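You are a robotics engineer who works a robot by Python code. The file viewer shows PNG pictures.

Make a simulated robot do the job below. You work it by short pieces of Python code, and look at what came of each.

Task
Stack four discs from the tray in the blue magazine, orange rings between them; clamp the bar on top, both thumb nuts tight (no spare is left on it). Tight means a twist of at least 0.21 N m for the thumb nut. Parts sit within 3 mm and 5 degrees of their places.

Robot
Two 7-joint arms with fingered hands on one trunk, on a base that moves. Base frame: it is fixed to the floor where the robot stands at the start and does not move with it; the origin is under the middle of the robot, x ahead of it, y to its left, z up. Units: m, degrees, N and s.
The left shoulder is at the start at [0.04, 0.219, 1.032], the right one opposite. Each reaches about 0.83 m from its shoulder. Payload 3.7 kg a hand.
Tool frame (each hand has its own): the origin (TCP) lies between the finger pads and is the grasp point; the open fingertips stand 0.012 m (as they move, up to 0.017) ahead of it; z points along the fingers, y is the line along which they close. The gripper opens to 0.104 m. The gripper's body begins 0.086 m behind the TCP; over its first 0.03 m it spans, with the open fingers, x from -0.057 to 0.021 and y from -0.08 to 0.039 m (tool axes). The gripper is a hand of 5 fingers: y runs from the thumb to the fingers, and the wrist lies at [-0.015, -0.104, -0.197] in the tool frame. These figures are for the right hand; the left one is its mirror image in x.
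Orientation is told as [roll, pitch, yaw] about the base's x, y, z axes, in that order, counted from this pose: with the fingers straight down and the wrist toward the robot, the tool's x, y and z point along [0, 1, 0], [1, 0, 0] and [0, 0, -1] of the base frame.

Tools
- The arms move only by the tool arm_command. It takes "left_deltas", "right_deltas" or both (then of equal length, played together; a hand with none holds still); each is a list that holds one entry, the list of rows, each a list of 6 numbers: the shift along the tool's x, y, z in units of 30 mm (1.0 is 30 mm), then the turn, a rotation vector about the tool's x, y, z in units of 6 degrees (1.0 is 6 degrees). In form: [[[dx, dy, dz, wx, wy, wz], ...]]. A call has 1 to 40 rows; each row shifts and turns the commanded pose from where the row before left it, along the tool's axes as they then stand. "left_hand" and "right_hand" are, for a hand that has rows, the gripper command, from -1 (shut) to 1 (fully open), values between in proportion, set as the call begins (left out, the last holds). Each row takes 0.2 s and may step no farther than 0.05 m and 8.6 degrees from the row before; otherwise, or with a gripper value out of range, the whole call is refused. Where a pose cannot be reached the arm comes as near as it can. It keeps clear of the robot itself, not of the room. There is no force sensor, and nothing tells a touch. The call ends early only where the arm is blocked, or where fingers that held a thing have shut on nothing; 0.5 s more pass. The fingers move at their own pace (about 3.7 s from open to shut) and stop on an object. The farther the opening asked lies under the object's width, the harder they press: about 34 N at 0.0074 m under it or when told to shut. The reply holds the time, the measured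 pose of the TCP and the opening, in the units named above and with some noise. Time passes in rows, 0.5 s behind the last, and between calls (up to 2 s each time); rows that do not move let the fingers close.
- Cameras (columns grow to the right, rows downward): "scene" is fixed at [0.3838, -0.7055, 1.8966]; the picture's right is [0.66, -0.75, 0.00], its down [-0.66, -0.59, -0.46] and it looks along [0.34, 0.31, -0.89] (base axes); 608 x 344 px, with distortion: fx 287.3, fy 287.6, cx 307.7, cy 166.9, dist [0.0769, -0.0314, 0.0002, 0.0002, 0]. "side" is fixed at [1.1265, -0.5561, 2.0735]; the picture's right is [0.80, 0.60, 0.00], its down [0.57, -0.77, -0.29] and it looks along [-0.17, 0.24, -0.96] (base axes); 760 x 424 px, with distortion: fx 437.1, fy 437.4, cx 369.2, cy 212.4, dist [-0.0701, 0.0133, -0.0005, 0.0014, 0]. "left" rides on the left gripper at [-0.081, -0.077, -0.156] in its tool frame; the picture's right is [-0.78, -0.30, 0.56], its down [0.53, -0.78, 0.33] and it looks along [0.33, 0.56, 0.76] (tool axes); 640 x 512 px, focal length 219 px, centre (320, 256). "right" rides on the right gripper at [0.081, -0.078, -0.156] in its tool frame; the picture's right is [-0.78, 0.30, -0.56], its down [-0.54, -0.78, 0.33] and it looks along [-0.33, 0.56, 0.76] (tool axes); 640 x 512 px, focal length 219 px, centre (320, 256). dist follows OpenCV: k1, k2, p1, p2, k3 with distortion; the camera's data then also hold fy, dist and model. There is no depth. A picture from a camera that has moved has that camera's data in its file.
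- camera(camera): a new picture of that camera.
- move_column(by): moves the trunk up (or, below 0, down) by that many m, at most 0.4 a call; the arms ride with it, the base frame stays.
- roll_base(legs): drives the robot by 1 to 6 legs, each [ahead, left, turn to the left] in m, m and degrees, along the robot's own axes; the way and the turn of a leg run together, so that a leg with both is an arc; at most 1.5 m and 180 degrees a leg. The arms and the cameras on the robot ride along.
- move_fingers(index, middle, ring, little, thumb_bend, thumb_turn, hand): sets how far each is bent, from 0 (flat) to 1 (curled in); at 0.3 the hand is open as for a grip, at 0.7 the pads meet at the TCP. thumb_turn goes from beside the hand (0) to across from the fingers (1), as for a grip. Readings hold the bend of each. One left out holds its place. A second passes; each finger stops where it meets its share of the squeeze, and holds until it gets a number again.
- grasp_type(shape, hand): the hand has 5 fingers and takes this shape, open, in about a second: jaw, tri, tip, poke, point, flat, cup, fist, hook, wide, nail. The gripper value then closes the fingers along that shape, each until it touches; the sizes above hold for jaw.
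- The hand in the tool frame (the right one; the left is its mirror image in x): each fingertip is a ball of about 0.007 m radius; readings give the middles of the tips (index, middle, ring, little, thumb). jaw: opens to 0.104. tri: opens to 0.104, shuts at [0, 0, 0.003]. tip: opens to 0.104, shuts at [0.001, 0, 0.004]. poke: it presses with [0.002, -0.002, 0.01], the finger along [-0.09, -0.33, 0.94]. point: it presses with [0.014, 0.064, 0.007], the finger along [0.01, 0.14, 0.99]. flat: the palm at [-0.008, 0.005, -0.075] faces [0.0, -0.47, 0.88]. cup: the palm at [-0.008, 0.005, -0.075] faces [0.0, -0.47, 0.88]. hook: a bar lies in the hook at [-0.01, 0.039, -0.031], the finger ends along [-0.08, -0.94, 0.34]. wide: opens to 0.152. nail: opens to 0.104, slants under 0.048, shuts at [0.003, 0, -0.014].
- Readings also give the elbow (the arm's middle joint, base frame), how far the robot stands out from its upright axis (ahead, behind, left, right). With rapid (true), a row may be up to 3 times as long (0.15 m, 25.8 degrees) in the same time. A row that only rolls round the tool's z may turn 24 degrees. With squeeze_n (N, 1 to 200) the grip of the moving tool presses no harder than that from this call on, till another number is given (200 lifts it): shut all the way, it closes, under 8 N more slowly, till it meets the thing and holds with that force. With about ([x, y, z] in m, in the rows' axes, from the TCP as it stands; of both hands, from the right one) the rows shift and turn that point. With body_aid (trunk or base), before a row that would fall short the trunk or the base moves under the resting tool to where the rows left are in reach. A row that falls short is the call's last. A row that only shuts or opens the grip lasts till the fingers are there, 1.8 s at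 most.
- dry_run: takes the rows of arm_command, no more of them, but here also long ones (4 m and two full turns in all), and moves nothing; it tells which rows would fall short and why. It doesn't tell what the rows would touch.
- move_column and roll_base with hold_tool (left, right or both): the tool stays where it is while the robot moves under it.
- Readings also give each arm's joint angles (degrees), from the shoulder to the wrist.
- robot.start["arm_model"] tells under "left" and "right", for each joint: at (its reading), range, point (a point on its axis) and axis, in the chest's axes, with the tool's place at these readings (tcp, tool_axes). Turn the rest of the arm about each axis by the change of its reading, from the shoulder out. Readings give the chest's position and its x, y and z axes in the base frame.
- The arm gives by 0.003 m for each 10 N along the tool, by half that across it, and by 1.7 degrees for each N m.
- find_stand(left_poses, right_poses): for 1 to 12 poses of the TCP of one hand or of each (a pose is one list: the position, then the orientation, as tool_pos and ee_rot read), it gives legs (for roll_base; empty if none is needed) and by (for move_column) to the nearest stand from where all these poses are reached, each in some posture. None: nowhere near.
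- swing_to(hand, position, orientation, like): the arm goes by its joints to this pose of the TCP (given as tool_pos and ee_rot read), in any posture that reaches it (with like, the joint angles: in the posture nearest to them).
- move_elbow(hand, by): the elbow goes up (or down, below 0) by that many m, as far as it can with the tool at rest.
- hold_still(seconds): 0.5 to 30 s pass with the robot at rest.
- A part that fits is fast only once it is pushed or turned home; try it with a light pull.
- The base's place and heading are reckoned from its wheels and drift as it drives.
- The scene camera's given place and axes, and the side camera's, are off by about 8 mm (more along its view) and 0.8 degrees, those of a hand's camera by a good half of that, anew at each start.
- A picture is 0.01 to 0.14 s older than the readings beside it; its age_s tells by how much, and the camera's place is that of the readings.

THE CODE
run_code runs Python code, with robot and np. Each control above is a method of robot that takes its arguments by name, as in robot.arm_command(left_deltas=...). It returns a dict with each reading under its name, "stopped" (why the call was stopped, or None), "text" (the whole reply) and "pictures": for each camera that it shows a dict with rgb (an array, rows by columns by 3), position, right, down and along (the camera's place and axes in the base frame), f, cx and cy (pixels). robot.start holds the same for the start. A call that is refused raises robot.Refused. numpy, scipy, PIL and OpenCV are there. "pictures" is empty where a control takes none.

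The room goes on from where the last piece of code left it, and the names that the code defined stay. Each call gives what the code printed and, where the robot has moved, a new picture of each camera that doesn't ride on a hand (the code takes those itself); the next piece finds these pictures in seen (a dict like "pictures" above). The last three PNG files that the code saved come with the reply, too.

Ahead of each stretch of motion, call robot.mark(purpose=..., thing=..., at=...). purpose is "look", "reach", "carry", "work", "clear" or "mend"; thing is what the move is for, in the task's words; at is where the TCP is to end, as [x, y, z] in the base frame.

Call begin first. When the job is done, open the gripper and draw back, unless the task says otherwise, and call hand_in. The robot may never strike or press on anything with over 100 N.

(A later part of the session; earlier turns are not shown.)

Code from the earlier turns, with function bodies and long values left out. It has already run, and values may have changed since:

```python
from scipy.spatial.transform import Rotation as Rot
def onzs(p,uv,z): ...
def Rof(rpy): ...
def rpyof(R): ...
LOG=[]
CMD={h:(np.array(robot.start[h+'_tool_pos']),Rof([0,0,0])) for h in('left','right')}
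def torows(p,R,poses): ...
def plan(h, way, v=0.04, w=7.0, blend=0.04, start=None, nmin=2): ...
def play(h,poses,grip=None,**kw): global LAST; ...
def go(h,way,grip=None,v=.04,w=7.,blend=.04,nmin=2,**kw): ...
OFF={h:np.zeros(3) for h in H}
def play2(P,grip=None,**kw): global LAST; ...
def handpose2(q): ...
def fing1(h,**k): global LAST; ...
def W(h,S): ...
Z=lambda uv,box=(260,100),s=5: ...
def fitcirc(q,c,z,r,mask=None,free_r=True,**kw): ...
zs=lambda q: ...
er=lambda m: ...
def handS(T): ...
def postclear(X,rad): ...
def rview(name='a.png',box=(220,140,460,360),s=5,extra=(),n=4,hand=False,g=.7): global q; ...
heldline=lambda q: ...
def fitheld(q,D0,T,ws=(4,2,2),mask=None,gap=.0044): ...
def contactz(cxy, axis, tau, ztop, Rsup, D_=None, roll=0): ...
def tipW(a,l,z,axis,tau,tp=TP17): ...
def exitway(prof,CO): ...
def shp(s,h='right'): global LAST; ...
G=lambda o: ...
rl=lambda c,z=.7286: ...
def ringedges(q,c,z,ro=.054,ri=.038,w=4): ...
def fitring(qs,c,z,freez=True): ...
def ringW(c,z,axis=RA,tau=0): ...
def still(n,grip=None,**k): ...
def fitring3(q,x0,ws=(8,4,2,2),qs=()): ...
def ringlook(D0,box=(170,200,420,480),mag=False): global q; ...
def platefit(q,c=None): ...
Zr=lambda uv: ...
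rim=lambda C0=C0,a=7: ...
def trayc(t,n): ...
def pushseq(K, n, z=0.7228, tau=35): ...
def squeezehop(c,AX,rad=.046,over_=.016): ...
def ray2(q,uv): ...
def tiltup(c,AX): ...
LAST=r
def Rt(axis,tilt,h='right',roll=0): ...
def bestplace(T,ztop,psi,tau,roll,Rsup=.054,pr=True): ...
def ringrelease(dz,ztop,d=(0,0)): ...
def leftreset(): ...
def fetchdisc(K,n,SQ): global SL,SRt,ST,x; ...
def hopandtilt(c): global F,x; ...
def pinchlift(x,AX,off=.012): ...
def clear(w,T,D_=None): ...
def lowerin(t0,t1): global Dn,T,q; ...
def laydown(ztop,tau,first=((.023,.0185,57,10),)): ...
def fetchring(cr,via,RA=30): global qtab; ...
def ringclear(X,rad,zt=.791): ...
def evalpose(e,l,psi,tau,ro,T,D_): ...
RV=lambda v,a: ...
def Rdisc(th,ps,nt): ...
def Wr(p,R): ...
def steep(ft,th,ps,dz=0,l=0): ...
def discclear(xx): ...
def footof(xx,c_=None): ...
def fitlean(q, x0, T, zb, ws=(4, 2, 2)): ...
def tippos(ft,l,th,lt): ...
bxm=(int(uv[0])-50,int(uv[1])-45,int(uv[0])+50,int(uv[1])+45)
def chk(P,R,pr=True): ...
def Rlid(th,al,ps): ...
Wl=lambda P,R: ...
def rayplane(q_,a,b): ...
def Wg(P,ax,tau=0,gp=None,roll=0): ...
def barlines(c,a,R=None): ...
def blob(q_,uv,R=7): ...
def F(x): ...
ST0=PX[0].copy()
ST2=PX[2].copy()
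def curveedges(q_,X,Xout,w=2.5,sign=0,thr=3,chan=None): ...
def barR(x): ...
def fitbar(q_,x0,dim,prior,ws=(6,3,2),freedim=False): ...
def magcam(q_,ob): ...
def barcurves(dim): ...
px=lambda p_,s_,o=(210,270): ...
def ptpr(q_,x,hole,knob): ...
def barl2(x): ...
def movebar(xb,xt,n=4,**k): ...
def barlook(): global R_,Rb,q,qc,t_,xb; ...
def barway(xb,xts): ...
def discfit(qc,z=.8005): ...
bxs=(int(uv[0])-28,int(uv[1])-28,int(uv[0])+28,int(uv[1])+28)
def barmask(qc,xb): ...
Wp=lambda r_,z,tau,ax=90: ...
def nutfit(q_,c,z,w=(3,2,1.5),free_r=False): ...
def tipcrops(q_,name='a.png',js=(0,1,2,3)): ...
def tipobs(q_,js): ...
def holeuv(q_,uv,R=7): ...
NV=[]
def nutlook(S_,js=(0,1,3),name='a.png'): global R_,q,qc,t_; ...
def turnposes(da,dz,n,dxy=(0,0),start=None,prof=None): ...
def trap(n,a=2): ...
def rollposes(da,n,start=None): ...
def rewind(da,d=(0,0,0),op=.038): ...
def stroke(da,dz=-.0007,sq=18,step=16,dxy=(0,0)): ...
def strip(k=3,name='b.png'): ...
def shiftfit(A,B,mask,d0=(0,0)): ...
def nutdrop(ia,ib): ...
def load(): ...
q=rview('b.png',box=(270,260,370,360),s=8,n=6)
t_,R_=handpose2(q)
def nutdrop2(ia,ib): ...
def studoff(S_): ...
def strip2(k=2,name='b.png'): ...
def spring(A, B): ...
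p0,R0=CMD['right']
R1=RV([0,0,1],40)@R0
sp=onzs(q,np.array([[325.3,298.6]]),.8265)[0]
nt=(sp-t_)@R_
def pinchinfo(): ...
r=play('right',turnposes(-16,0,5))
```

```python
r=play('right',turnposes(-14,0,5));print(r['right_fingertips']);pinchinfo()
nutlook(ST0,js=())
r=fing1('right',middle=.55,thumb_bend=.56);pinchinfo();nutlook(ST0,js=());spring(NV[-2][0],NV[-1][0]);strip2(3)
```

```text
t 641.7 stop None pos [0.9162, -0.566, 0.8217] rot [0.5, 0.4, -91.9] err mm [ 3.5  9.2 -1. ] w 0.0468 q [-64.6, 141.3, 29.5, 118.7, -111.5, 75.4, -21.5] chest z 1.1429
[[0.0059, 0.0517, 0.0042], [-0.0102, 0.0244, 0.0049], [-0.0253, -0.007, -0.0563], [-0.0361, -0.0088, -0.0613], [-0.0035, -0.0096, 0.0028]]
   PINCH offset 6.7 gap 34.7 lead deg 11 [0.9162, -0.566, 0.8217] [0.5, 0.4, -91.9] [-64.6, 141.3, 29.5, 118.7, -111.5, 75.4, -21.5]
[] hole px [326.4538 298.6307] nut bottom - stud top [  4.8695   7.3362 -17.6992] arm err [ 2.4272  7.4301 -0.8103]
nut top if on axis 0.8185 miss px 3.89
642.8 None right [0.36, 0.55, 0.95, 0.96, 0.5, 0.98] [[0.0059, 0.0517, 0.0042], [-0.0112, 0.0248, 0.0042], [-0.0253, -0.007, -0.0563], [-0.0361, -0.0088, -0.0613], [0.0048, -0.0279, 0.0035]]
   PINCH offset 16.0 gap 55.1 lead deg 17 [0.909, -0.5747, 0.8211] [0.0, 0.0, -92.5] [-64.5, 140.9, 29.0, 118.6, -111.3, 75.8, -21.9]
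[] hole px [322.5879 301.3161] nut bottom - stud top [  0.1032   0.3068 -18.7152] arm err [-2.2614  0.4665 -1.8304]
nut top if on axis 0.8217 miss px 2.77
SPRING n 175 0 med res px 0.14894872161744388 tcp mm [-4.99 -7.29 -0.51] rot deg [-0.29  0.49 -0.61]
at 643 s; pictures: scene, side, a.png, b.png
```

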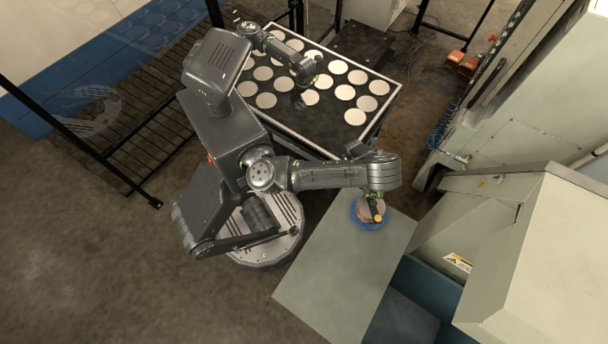

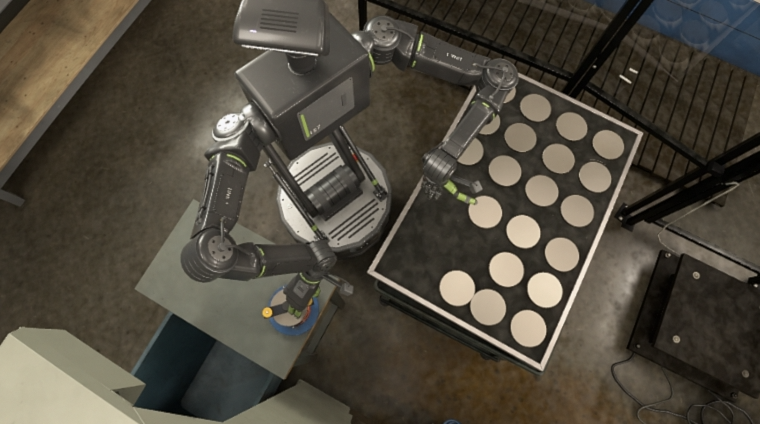

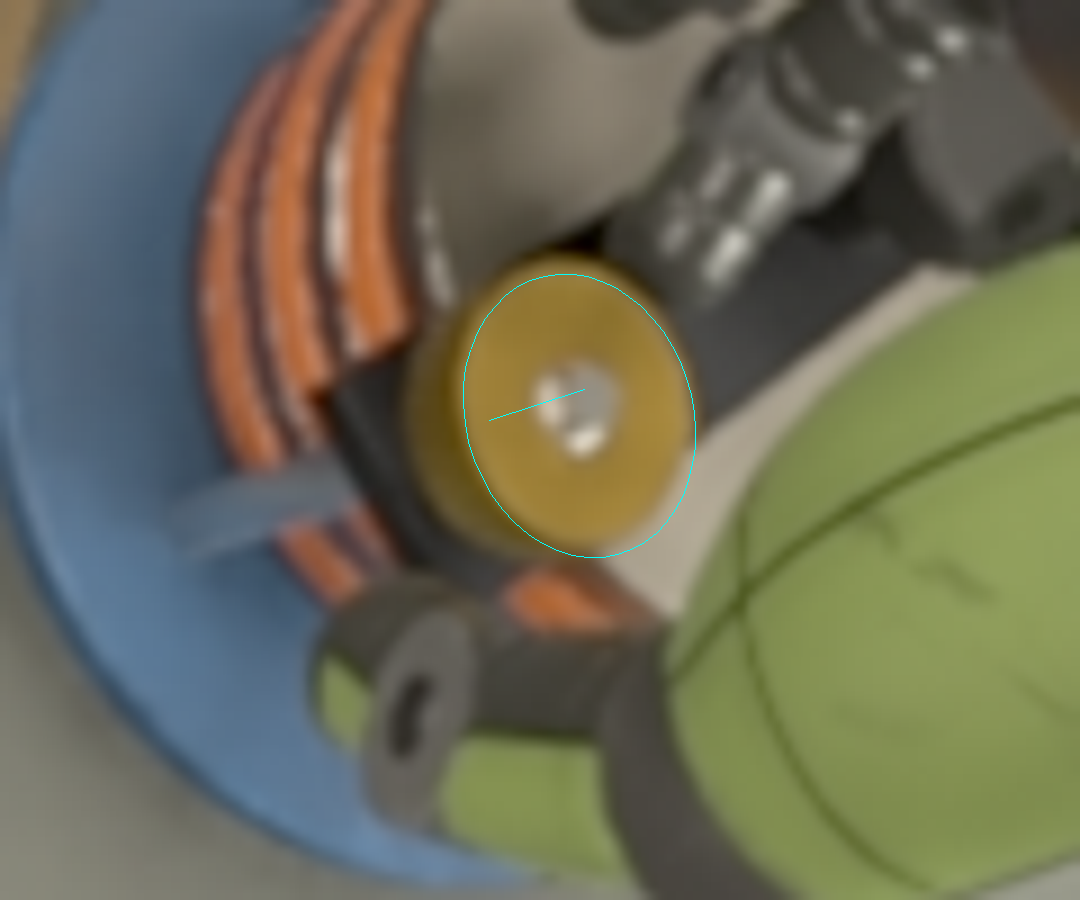

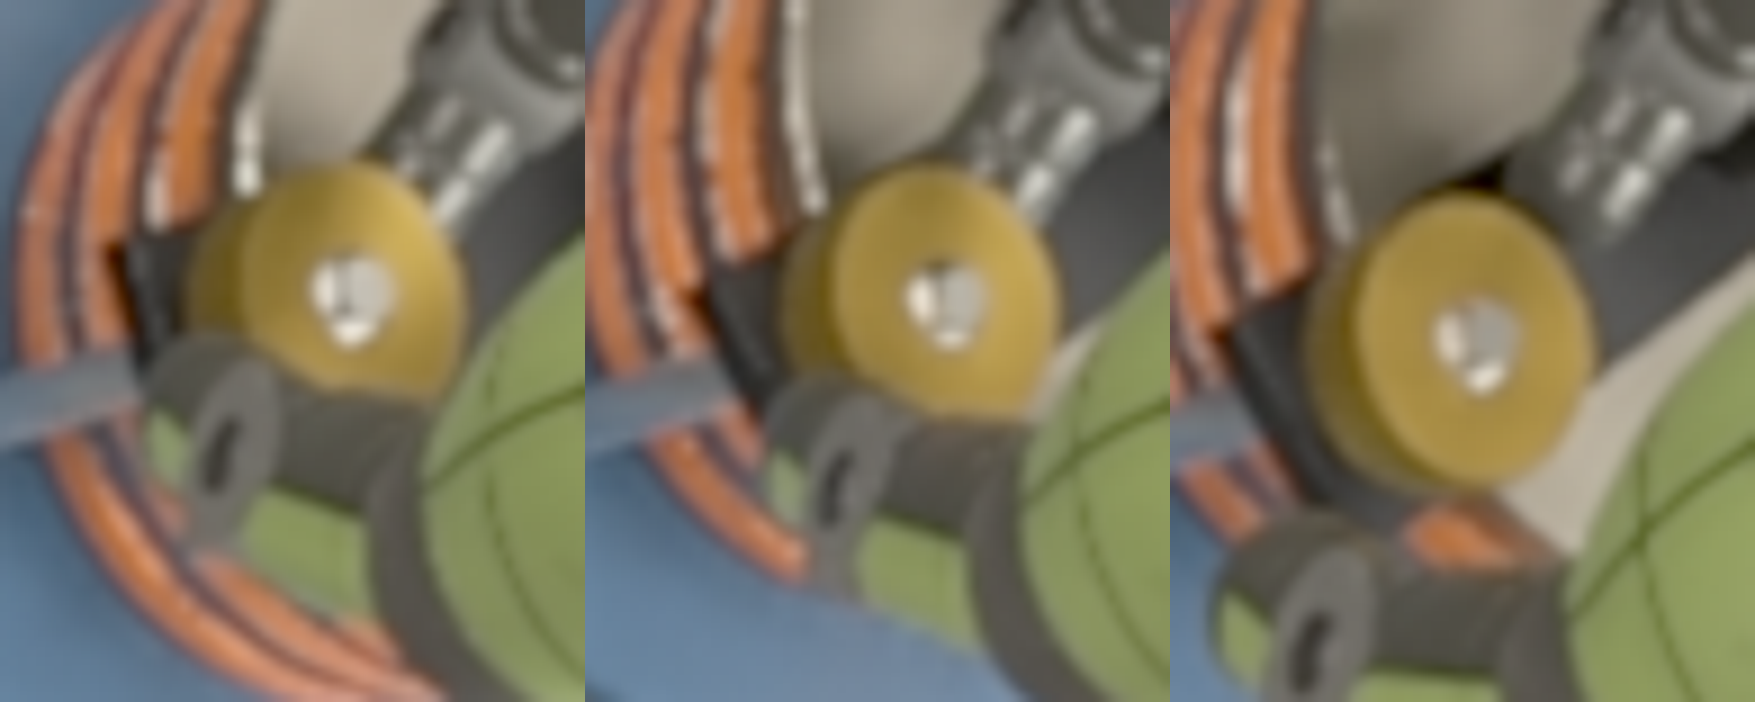

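```python
import inspect
print(OFF['right'])
p0,R0=CMD['right']
print('near: nut in tool frame (cmd)',R0.T@(np.r_[ST0[:2],p0[2]]-p0))
def farway(ax):
    R=Rt(ax,0,'right',0)
    err=np.array([-.002,.001,-.0015])
    t=np.r_[ST2[:2],0]-R@np.array([-.0025,0,0])-err;t[2]=.8227
    t=t+OFF['right']*[1,1,0]
    e=rpyof(R);e[2]+=360*np.round((-70-e[2])/360)
    e0=rpyof(R0)
    return [np.r_[p0[:2],.868,e0],np.r_[t[:2],.868,e],np.r_[t[:2],.838,e]],t,R
for ax in(90,100,110,120,130,150,170):
    way,t,R=farway(ax)
    ps=plan('right',way,.03,6,.025)
    ps2=[(t,R)]+turnposes(-34,0,6,start=(t,R))
    r=robot.dry_run(right_deltas=[torows(p0,R0,ps+ps2)]);print(ax,len(ps),r['text'][:400])
```

```text
[ 0.0005 -0.0003  0.    ]
near: nut in tool frame (cmd) [-0.0034 -0.      0.    ]
90 9 every row is in reach
right fingertips at the last pose, as now bent (base frame): [[0.819, -0.718, 0.817], [0.819, -0.688, 0.817], [0.825, -0.653, 0.877], [0.816, -0.646, 0.883], [0.862, -0.652, 0.817]]
100 9 every row is in reach
right fingertips at the last pose, as now bent (base frame): [[0.828, -0.721, 0.817], [0.822, -0.691, 0.817], [0.822, -0.655, 0.877], [0.813, -0.65, 0.883], [0.858, -0.648, 0.817]]
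110 9 every row is in reach
right fingertips at the last pose, as now bent (base frame): [[0.837, -0.722, 0.817], [0.826, -0.694, 0.817], [0.82, -0.659, 0.877], [0.809, -0.655, 0.883], [0.854, -0.645, 0.817]]
120 10 every row is in reach
right fingertips at the last pose, as now bent (base frame): [[0.846, -0.722, 0.817], [0.83, -0.696, 0.817], [0.818, -0.663, 0.877], [0.807, -0.661, 0.883], [0.85, -0.643, 0.817]]
130 12 every row is in reach
right fingertips at the last pose, as now bent (base frame): [[0.855, -0.72, 0.817], [0.835, -0.697, 0.817], [0.817, -0.666, 0.877], [0.806, -0.666, 0.883], [0.845, -0.642, 0.817]]
150 15 every row is in reach
right fingertips at the last pose, as now bent (base frame): [[0.87, -0.712, 0.817], [0.844, -0.698, 0.817], [0.817, -0.674, 0.877], [0.806, -0.678, 0.883], [0.834, -0.642, 0.817]]
170 18 every row is in reach
right fingertips at the last pose, as now bent (base frame): [[0.883, -0.699, 0.817], [0.853, -0.695, 0.817], [0.82, -0.682, 0.877], [0.811, -0.689, 0.883], [0.825, -0.646, 0.817]]
at 643 s; pictures: scene, side
```

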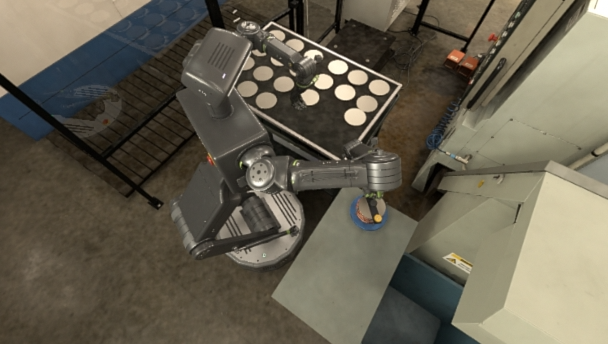

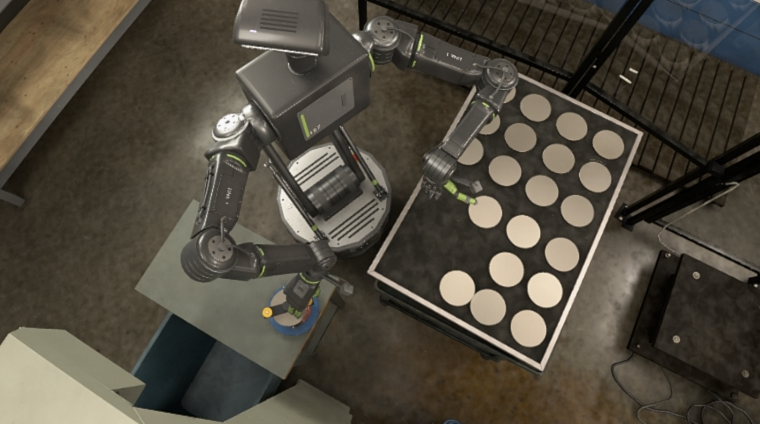

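```python
way,tF,RF=farway(130)
robot.mark(purpose='reach',thing='far thumb nut',at=[float(x) for x in tF])
r=go('right',way,None,.03,6,.02)
print(r['right_elbow'],r['right_joint angles'])
nutlook(ST2,js=())
print('nut in tool',R_.T@(np.r_[ST2[:2],t_[2]]-t_)*1e3, t_)
```

```text
t 645.5 stop None pos [0.8423, -0.6699, 0.8361] rot [0.2, 0.0, -49.6] err mm [-0.8  0.1 -1.9] w 0.0626 q [-15.9, 108.8, -21.5, 128.2, -148.3, 50.6, -71.2] chest z 1.1423
[0.5545, -0.6781, 1.2311] [-15.9, 108.8, -21.5, 128.2, -148.3, 50.6, -71.2]
[] hole px [323.5141 300.4979] nut bottom - stud top [ 2.8527  0.7518 -4.078 ] arm err [-0.8801  0.7029 -3.1669]
nut top if on axis 0.8363 miss px 1.04
nut in tool [-3.1597 -0.9714 -0.0091] [ 0.8417 -0.669   0.8348]
at 646 s; pictures: scene, side, a.png
```

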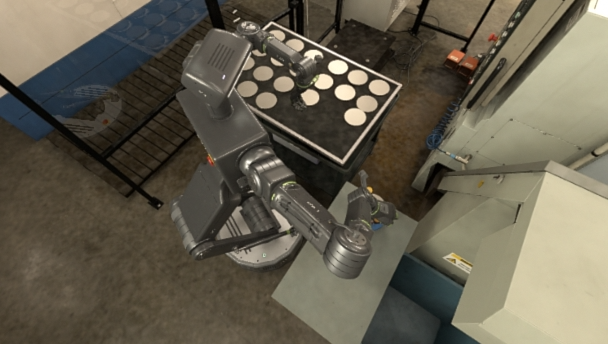

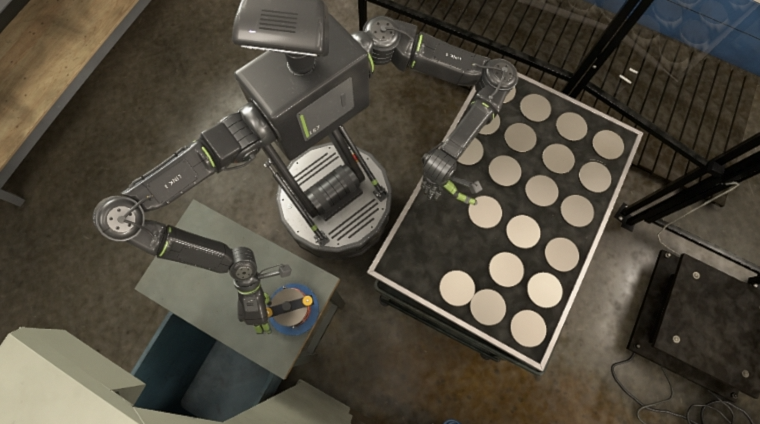

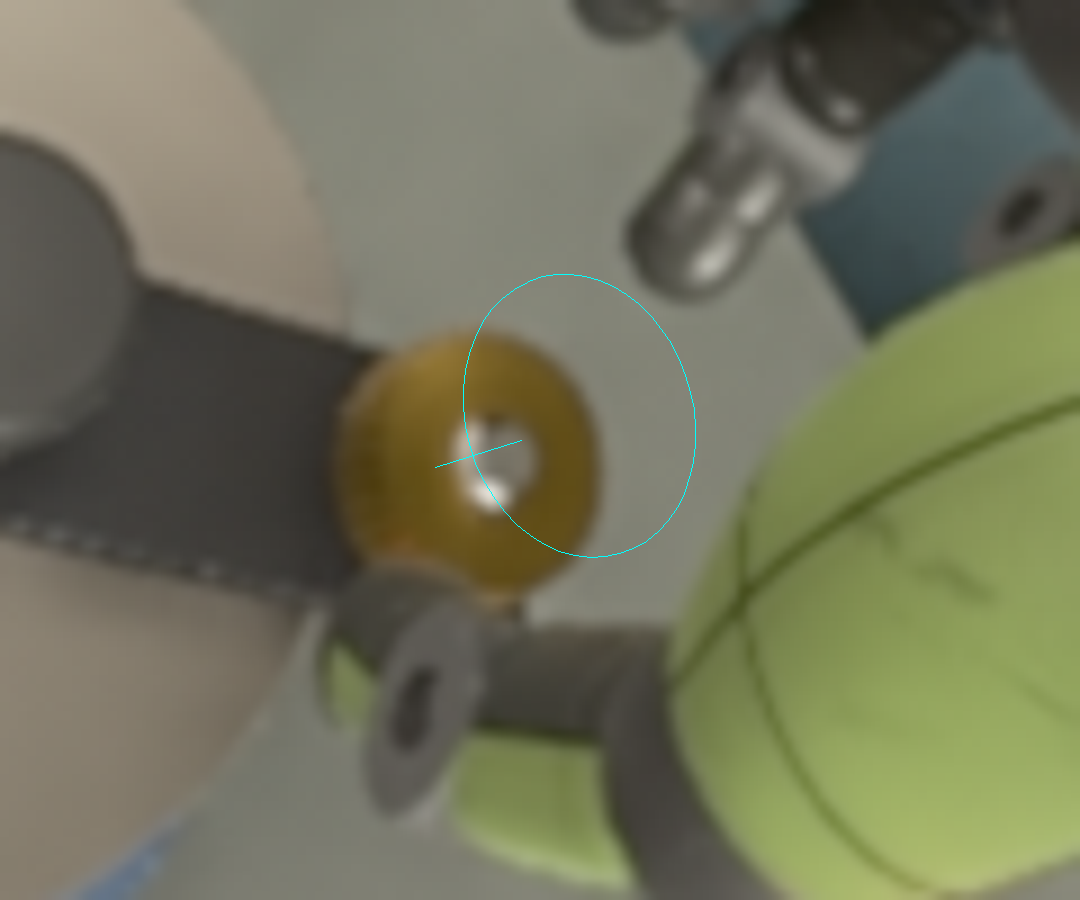

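```python
print([j['range'] for j in robot.start['arm_model']['right']['joints']] if 'joints' in robot.start['arm_model']['right'] else robot.start['arm_model']['right'])
p,R=CMD['right'];t=p+R@np.array([0,-.001,0]);t[2]=.8230
r=go('right',[np.r_[t,rpyof(R)]],None,.008,6,.02)
nutlook(ST2,js=())
print('nut in tool',R_.T@(np.r_[ST2[:2],t_[2]]-t_)*1e3, t_)
```

```text
{'at': [45.67, 123.74, -33.57, 117.7, 113.42, -56.88, 7.82], 'range': [[-66.0, 170.0], [-23.0, 147.0], [-147.0, 147.0], [2.0, 144.0], [-164.0, 164.0], [-115.0, 115.0], [-172.0, 172.0]], 'point': [[0.0397, -0.1481, 0.001], [0.0397, -0.2166, 0.0011], [0.0019, -0.2957, 0.0382], [-0.0682, -0.4862, 0.1304], [0.0262, -0.493, 0.1457], [0.2236, -0.4702, 0.1582], [0.2567, -0.4703, 0.1143]], 'axis': [[0.0, -1.0, 0.0024], [-0.6986, -0.0017, -0.7155], [-0.3974, -0.8306, 0.39], [-0.1095, 0.4649, 0.8786], [0.9914, 0.1148, 0.0628], [0.1093, -0.9903, 0.0853], [0.602, -0.0023, -0.7985]], 'slides': [False, False, False, False, False, False, False], 'tcp': [0.328, -0.4558, -0.0391], 'tool_axes': [[-0.0006, 1.0, -0.0034], [1.0, 0.0006, 0.0003], [0.0003, -0.0034, -1.0]]}
t 646.8 stop None pos [0.8415, -0.6692, 0.8205] rot [0.2, 0.0, -49.6] err mm [-0.9 -0.  -2.5] w 0.0626 q [-18.5, 105.3, -19.8, 127.2, -150.7, 52.1, -72.0] chest z 1.1423
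[] hole px [321.9506 302.5563] nut bottom - stud top [  1.9032   1.7317 -17.9598] arm err [-1.183   0.8951 -2.0478]
nut top if on axis 0.8181 miss px 1.68
nut in tool [-3.0613  0.3714 -0.0111] [ 0.8407 -0.668   0.821 ]
at 647 s; pictures: scene, side, a.png
```

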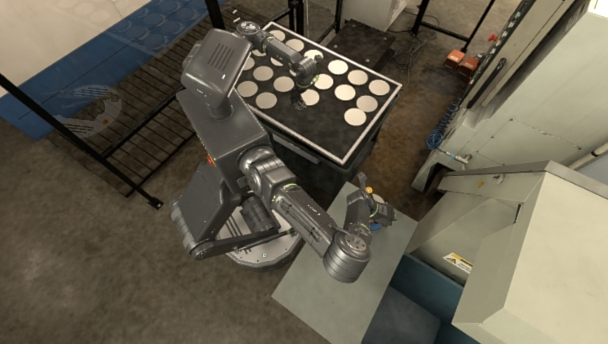

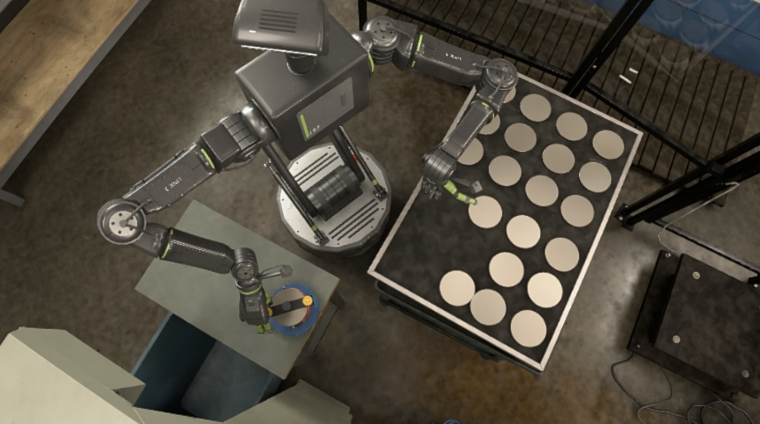

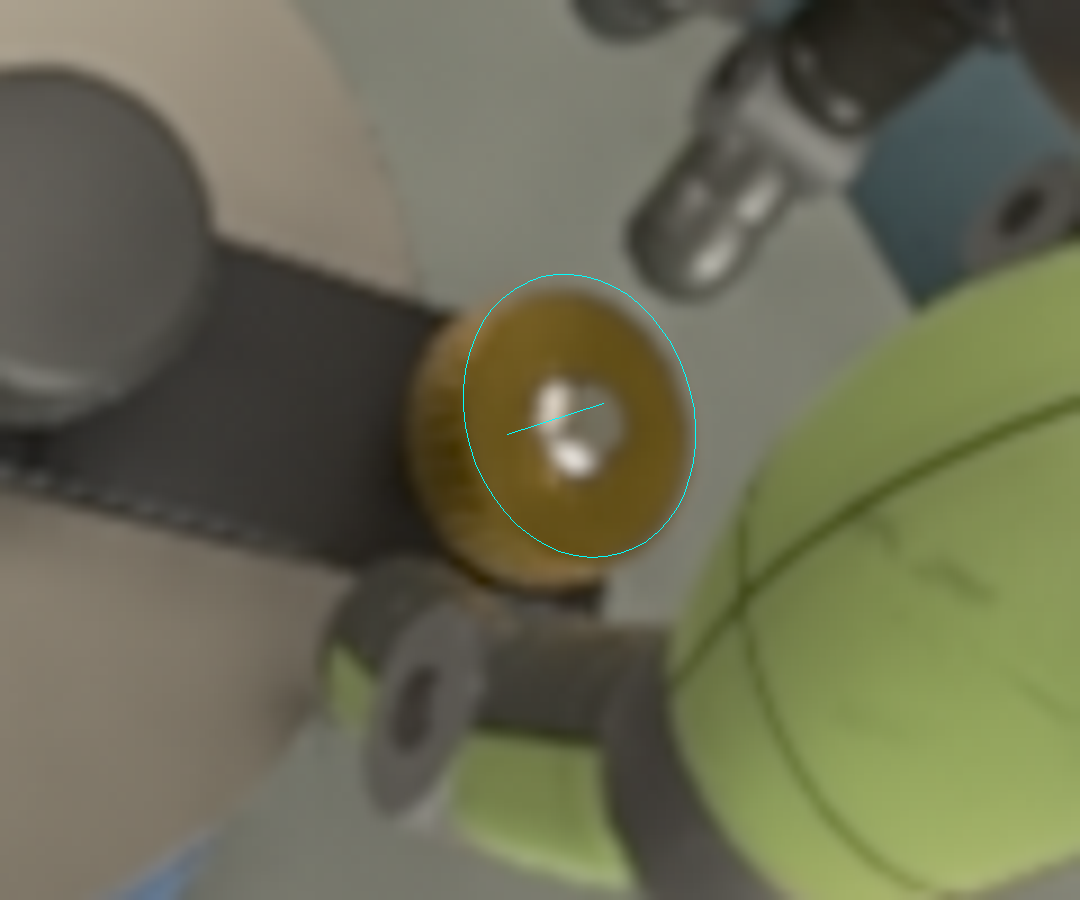

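```python
robot.mark(purpose='work',thing='far thumb nut',at=[float(x) for x in CMD['right'][0]])
fing1('right',middle=.80,thumb_bend=.80);pinchinfo()
T=np.array(LAST['right_fingertips']);d=(T[4]-T[1])*1e3
nutlook(ST2,js=(),name='a.png')
if 32<np.hypot(*d[:2])<42:
    play('right',turnposes(-16,0,5));pinchinfo();print(LAST['right_fingertips'])
    nutlook(ST2,js=(),name='b.png')
```

```text
648.0 None right [0.36, 0.6, 0.95, 0.96, 0.69, 0.99] [[0.0059, 0.0517, 0.0042], [-0.0124, 0.0209, 0.0032], [-0.0253, -0.007, -0.0563], [-0.0361, -0.0088, -0.0613], [0.0058, -0.0086, 0.0026]]
   PINCH offset 18.2 gap 34.7 lead deg 32 [0.8401, -0.6619, 0.8211] [0.3, 0.4, -49.4] [-18.7, 104.9, -19.7, 127.6, -150.6, 52.3, -71.9]
[] hole px [327.0432 298.0185] nut bottom - stud top [  0.8851   6.8438 -18.6158] arm err [-2.1823  5.9283 -2.7011]
nut top if on axis 0.8202 miss px 0.79
t 649.6 stop None pos [0.8451, -0.6612, 0.8212] rot [0.7, 0.7, -64.8] err mm [ 2.2  8.7 -1.8] w 0.0464 q [-38.0, 98.8, 5.8, 127.5, -144.6, 68.8, -66.5] chest z 1.1414
   PINCH offset 6.8 gap 33.2 lead deg 12 [0.8451, -0.6612, 0.8212] [0.7, 0.7, -64.8] [-38.0, 98.8, 5.8, 127.5, -144.6, 68.8, -66.5]
[[0.0059, 0.0517, 0.0042], [-0.0077, 0.023, 0.0031], [-0.0253, -0.007, -0.0563], [-0.0361, -0.0088, -0.0613], [-0.0009, -0.0095, 0.0035]]
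[] hole px [330.2151 300.7258] nut bottom - stud top [  5.3309   9.0663 -17.9479] arm err [ 1.9085  8.6807 -2.0299]
nut top if on axis 0.8197 miss px 2.73
at 650 s; pictures: scene, side, a.png, b.png
```

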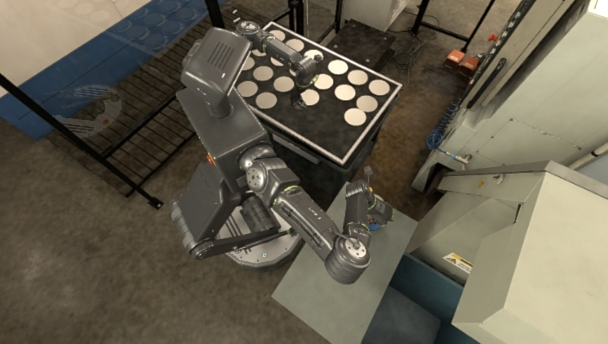

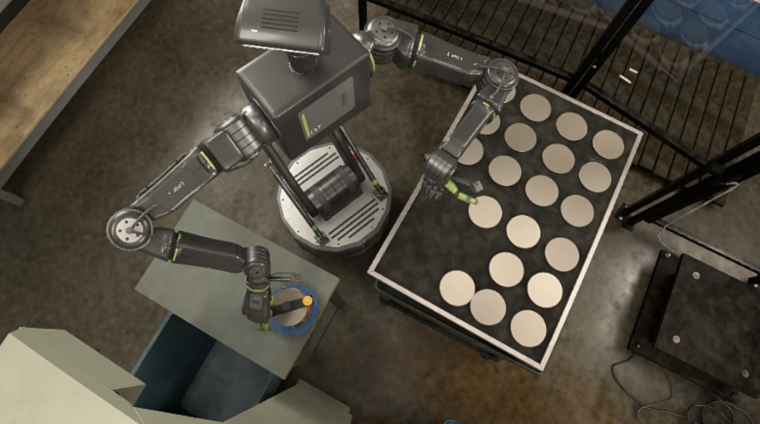

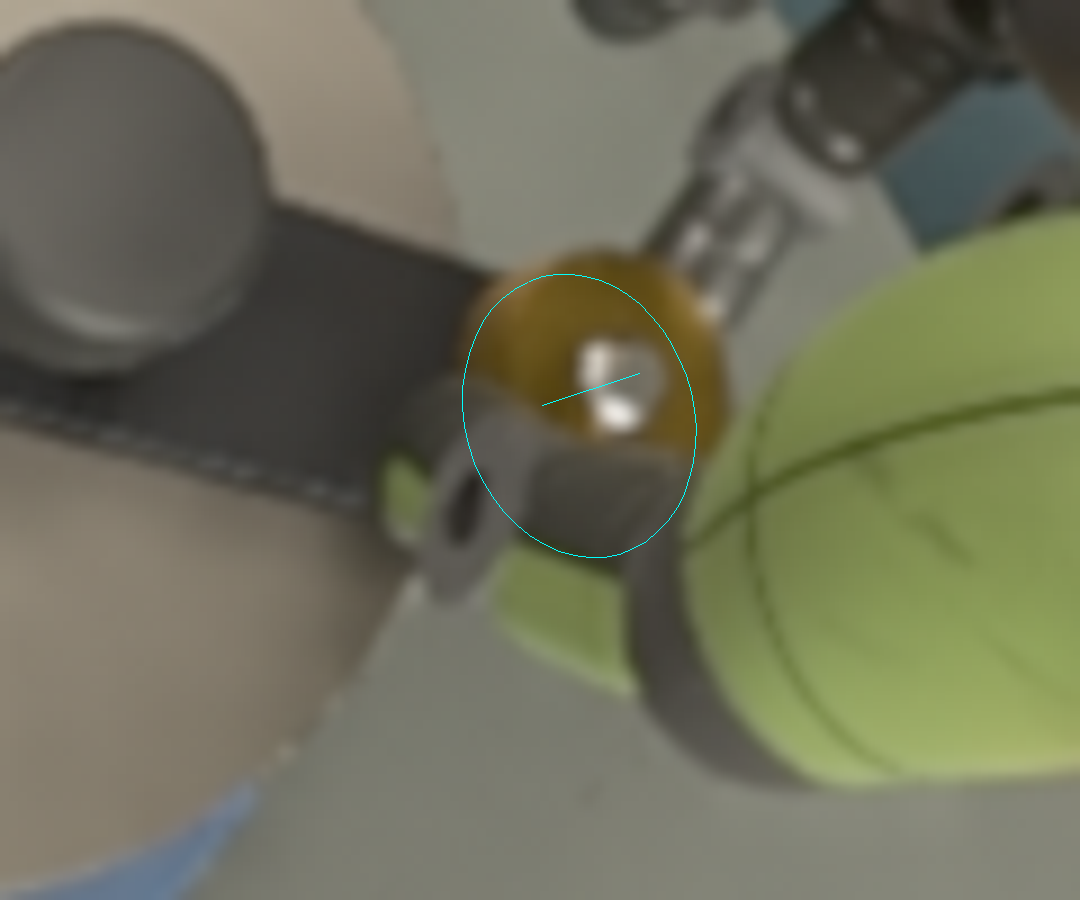

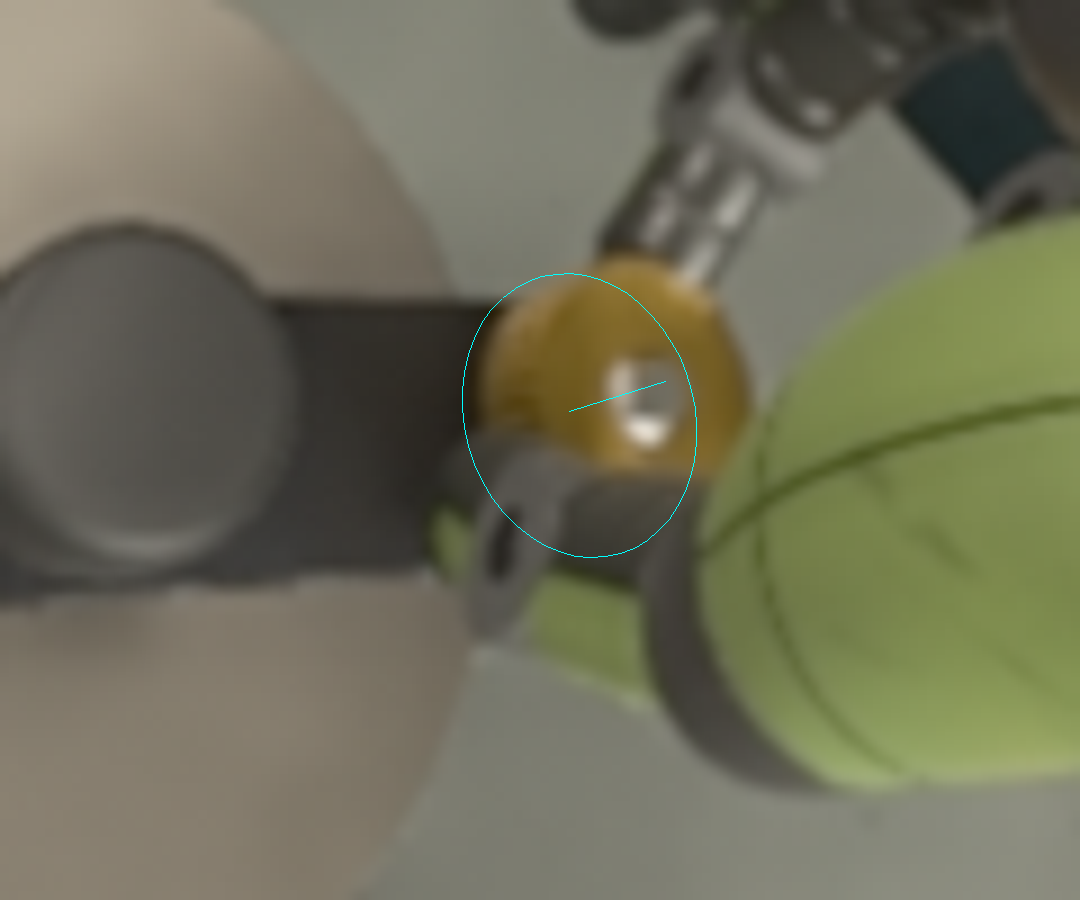

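```python
for r in LOG[-14:]:
    T=np.array(r['right_fingertips']);print(r['time'],r['right_tool_pos'],r['right_ee_rot'],r.get('right_bend'),T[1]*1e3,T[4]*1e3,r['right_joint angles'],r['chest position'],r['robot x, y, heading'])
spring(NV[-3][0],NV[-2][0])
```

```text
631.0 [0.9094, -0.5731, 0.8219] [0.1, 0.0, -102.0] [0.55, 0.51, 0.96, 0.96, 0.54, 1.0] [-7.5 31.4  4.2] [ -0.3 -27.9   2.7] [-65.3, 142.1, 30.7, 115.6, -104.2, 77.8, -17.4] [0.6061, -0.1536, 1.1416] [0.6077, -0.1527, -14.4]
632.3 [0.908, -0.5747, 0.8205] [0.1, -0.1, -102.3] [0.54, 0.48, 0.95, 0.96, 0.55, 0.97] [-5.6 35.1  4.8] [  6.9 -26.9   3.1] [-65.3, 142.2, 30.7, 115.6, -104.1, 77.9, -17.2] [0.6059, -0.1535, 1.1416] [0.6076, -0.1526, -14.4]
633.6 [0.908, -0.5746, 0.8206] [0.1, -0.1, -102.3] [0.54, 0.47, 0.95, 0.96, 0.55, 0.99] [-5.5 36.5  6.4] [  3.9 -27.    2.9] [-65.3, 142.2, 30.7, 115.5, -104.0, 77.9, -17.2] [0.6058, -0.1532, 1.1416] [0.6076, -0.1525, -14.4]
635.1 [0.908, -0.5748, 0.8205] [0.1, -0.1, -102.3] [0.54, 0.48, 0.95, 0.96, 0.55, 0.99] [-5.6 35.5  4.4] [  3.9 -27.    2.9] [-65.3, 142.1, 30.7, 115.6, -104.1, 77.8, -17.2] [0.6057, -0.1535, 1.1416] [0.6076, -0.1526, -14.4]
637.2 [0.9105, -0.5725, 0.8218] [-0.1, 0.0, -62.3] [0.54, 0.5, 0.95, 0.96, 0.55, 0.99] [-11.6  32.3   3.1] [  3.9 -27.    2.9] [-59.1, 135.2, 20.3, 127.2, -134.7, 66.3, -37.1] [0.6059, -0.1529, 1.141] [0.6076, -0.1526, -14.4]
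638.0 [0.9103, -0.5727, 0.8218] [-0.1, 0.1, -62.6] [0.36, 0.56, 0.95, 0.96, 0.54, 0.99] [-11.   25.4   4.3] [  3.9 -27.    2.9] [-59.1, 135.2, 20.4, 127.2, -134.6, 66.3, -37.0] [0.6059, -0.153, 1.141] [0.6076, -0.1526, -14.4]
639.1 [0.9082, -0.566, 0.8205] [-0.1, 0.5, -62.0] [0.36, 0.58, 0.95, 0.96, 0.72, 0.99] [-13.2  23.1   3.1] [ 8.  -6.9  3.8] [-59.4, 135.5, 20.6, 127.5, -134.6, 66.2, -36.8] [0.6055, -0.152, 1.142] [0.6075, -0.1524, -14.4]
640.4 [0.9113, -0.5652, 0.821] [0.4, 0.3, -77.8] [0.36, 0.56, 0.95, 0.96, 0.7, 1.0] [-11.   24.1   5. ] [ 1.6 -7.2  3.4] [-62.4, 138.8, 25.8, 123.8, -122.5, 71.9, -27.8] [0.607, -0.1507, 1.1436] [0.6077, -0.1526, -14.4]
641.7 [0.9162, -0.566, 0.8217] [0.5, 0.4, -91.9] [0.36, 0.56, 0.95, 0.96, 0.69, 1.0] [-10.2  24.4   4.9] [-3.5 -9.6  2.8] [-64.6, 141.3, 29.5, 118.7, -111.5, 75.4, -21.5] [0.6081, -0.1516, 1.1429] [0.6076, -0.1526, -14.4]
642.8 [0.909, -0.5747, 0.8211] [0.0, 0.0, -92.5] [0.36, 0.55, 0.95, 0.96, 0.5, 0.98] [-11.2  24.8   4.2] [  4.8 -27.9   3.5] [-64.5, 140.9, 29.0, 118.6, -111.3, 75.8, -21.9] [0.6061, -0.1525, 1.1428] [0.6076, -0.1526, -14.4]
645.5 [0.8423, -0.6699, 0.8361] [0.2, 0.0, -49.6] [0.36, 0.55, 0.95, 0.96, 0.52, 0.98] [-11.   26.9   3.7] [  4.8 -27.2   3.5] [-15.9, 108.8, -21.5, 128.2, -148.3, 50.6, -71.2] [0.6037, -0.1541, 1.1423] [0.6076, -0.1526, -14.4]
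646.8 [0.8415, -0.6692, 0.8205] [0.2, 0.0, -49.6] [0.36, 0.55, 0.95, 0.96, 0.52, 0.98] [-11.   26.9   3.7] [  4.8 -27.2   3.5] [-18.5, 105.3, -19.8, 127.2, -150.7, 52.1, -72.0] [0.6035, -0.1539, 1.1423] [0.6076, -0.1526, -14.4]
648.0 [0.8401, -0.6619, 0.8211] [0.3, 0.4, -49.4] [0.36, 0.6, 0.95, 0.96, 0.69, 0.99] [-12.4  20.9   3.2] [ 5.8 -8.6  2.6] [-18.7, 104.9, -19.7, 127.6, -150.6, 52.3, -71.9] [0.6032, -0.1518, 1.1416] [0.6075, -0.1524, -14.4]
649.6 [0.8451, -0.6612, 0.8212] [0.7, 0.7, -64.8] [0.36, 0.58, 0.95, 0.96, 0.7, 1.0] [-7.7 23.   3.1] [-0.9 -9.5  3.5] [-38.0, 98.8, 5.8, 127.5, -144.6, 68.8, -66.5] [0.6058, -0.1507, 1.1414] [0.6077, -0.1526, -14.4]
SPRING n 221 39 med res px 0.07336278560893561 tcp mm [-2.2   7.05 -0.95] rot deg [0.43 0.13 0.1 ]
at 650 s; pictures: none, as the robot has not moved
```

```python
def rel(nv):
    q_,L,C=nv;t,R=handpose2(q_);A=np.array(L['chest axes']).T;U,_,Vt=np.linalg.svd(A);A=U@Vt;c=np.array(L['chest position'])
    return t,R,c,A,np.array(L['right_tool_pos']),Rof(L['right_ee_rot'])
def wrench(ref,ld,S):
    t0,R0,c0,A0,p0,E0=rel(ref);t1,R1,c1,A1,p1,E1=rel(ld)
    # where the unloaded tool would be at the loaded command
    C0,C1=ref[2],ld[2]
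    for nm,(a0,B0,a1,B1) in dict(cam=(t0,R0,t1,R1),read=(p0,E0,p1,E1)).items():
        tu=a0-C0[0]+C1[0];Ru=(B0@C0[1].T)@C1[1]
        D=A1@A0.T;tu2=c1+D@(tu-c0);Ru2=D@Ru
        for lab,(tt,RR) in dict(total=(tu,Ru),armonly=(tu2,Ru2)).items():
            dp=a1-tt;dr=np.degrees(Rot.from_matrix(B1@RR.T).as_rotvec());F=dp/np.array([.00015,.00015,.0003]);T=dr/1.7
            Tn=T[2]+np.cross(a1-np.r_[S[:2],a1[2]],F)[2]
            print(' ',ld[1]['time'],nm,lab,'dp',np.round(dp*1e3,1),'dr',np.round(dr,2),'F',np.round(F),'Tz tcp %.2f  about nut %.2f'%(T[2],Tn))
    print('   trunk rot',np.round(np.degrees(Rot.from_matrix(D).as_rotvec()),3))
print([n[1]['time'] for n in NV[-10:]])
byt={n[1]['time']:n for n in NV}
wrench(byt[642.8],byt[641.7],ST0)
for k in(640.4,639.1):
    if k in byt:wrench(byt[642.8],byt[k],ST0)
wrench(byt[646.8],byt[648.0],ST2);wrench(byt[646.8],byt[649.6],ST2)
```

```text
[635.1, 638.0, 639.1, 640.4, 641.7, 642.8, 645.5, 646.8, 648.0, 649.6]
  641.7 cam total dp [4.7 7.  1. ] dr [ 0.31 -0.33  0.61] F [31. 46.  3.] Tz tcp 0.36  about nut 0.37
  641.7 cam armonly dp [3.1 6.6 0.7] dr [ 0.42 -0.42  0.59] F [21. 44.  2.] Tz tcp 0.35  about nut 0.43
  641.7 read total dp [7.2 8.7 0.6] dr [ 0.38 -0.51  0.6 ] F [48. 58.  2.] Tz tcp 0.35  about nut 0.32
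  641.7 read armonly dp [5.6 8.3 0.2] dr [ 0.49 -0.61  0.58] F [37. 55.  1.] Tz tcp 0.34  about nut 0.38
   trunk rot [-0.104  0.095  0.018]
  640.4 cam total dp [1.9 7.4 1.6] dr [ 0.43 -0.21  0.54] F [13. 49.  5.] Tz tcp 0.32  about nut 0.33
  640.4 cam armonly dp [1.  6.1 0.2] dr [ 0.54 -0.25  0.52] F [ 7. 40.  1.] Tz tcp 0.31  about nut 0.35
  640.4 read total dp [ 2.4  8.8 -0.1] dr [ 0.38 -0.33  0.7 ] F [16. 58. -0.] Tz tcp 0.41  about nut 0.37
  640.4 read armonly dp [ 1.5  7.4 -1.4] dr [ 0.48 -0.37  0.68] F [10. 50. -5.] Tz tcp 0.40  about nut 0.40
   trunk rot [-0.105  0.043  0.024]
  639.1 cam total dp [-0.4  7.2 -0. ] dr [0.37 0.36 0.56] F [-3. 48. -0.] Tz tcp 0.33  about nut 0.35
  639.1 cam armonly dp [-0.1  7.1 -0. ] dr [0.46 0.38 0.53] F [-0. 47. -0.] Tz tcp 0.31  about nut 0.32
  639.1 read total dp [-0.5  7.2 -0.6] dr [0.4  0.32 0.5 ] F [-3. 48. -2.] Tz tcp 0.29  about nut 0.27
  639.1 read armonly dp [-0.2  7.1 -0.6] dr [0.49 0.34 0.48] F [-1. 47. -2.] Tz tcp 0.28  about nut 0.24
   trunk rot [-0.092 -0.02   0.024]
  648.0 cam total dp [-1.   5.  -0.7] dr [0.35 0.09 0.07] F [-7. 34. -2.] Tz tcp 0.04  about nut 0.13
  648.0 cam armonly dp [-1.   3.5 -1.1] dr [0.45 0.12 0.06] F [-6. 23. -4.] Tz tcp 0.03  about nut 0.11
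  648.0 read total dp [-1.4  7.3  0.6] dr [0.37 0.18 0.2 ] F [-9. 49.  2.] Tz tcp 0.12  about nut 0.27
  648.0 read armonly dp [-1.4  5.8  0.2] dr [0.48 0.21 0.19] F [-9. 38.  1.] Tz tcp 0.11  about nut 0.24
   trunk rot [-0.109 -0.03   0.011]
  649.6 cam total dp [3.1 7.8 0. ] dr [ 0.79 -0.17  0.86] F [21. 52.  0.] Tz tcp 0.51  about nut 0.60
  649.6 cam armonly dp [1.  5.2 0.1] dr [ 0.92 -0.25  0.83] F [ 7. 35.  0.] Tz tcp 0.49  about nut 0.62
  649.6 read total dp [3.2 8.7 0.7] dr [ 0.8  -0.19  0.8 ] F [21. 58.  2.] Tz tcp 0.47  about nut 0.65
  649.6 read armonly dp [1.1 6.1 0.8] dr [ 0.93 -0.27  0.77] F [ 7. 41.  3.] Tz tcp 0.45  about nut 0.65
   trunk rot [-0.127  0.083  0.024]
at 650 s; pictures: none, as the robot has not moved
```

```python
robot.mark(purpose='clear',thing='far thumb nut',at=[float(x) for x in CMD['right'][0]])
fing1('right',middle=.50,thumb_bend=.56)
nutlook(ST2,js=())
spring(NV[-2][0],NV[-1][0]);wrench(NV[-1],NV[-2],ST2)
print(LAST['right_tool_pos'],LAST['right_ee_rot'],LAST['right_joint angles'])
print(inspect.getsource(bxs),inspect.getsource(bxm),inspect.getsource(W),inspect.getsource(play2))
```

```text
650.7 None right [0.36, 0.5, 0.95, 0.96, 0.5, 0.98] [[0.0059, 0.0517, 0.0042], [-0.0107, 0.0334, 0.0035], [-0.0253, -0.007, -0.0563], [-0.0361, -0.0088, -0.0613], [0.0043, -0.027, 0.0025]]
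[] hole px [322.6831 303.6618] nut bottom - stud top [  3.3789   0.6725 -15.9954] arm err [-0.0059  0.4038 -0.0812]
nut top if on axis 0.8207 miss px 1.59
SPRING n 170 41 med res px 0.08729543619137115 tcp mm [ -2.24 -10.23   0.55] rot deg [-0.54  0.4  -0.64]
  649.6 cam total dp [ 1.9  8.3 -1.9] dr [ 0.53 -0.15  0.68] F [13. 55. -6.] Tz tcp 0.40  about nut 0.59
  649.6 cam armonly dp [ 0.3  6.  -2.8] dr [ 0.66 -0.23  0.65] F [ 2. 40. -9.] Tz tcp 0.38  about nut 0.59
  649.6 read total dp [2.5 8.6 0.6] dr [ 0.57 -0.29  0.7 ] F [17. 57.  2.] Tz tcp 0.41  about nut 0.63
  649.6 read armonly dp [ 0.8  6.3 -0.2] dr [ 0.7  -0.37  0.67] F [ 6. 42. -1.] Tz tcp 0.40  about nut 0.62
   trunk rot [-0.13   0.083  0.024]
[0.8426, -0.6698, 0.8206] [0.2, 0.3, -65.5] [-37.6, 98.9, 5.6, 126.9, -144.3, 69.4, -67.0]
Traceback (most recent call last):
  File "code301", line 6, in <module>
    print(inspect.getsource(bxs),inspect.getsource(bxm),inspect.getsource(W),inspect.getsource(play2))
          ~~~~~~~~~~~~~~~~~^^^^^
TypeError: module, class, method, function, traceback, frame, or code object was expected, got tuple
at 651 s; pictures: scene, side, a.png
```

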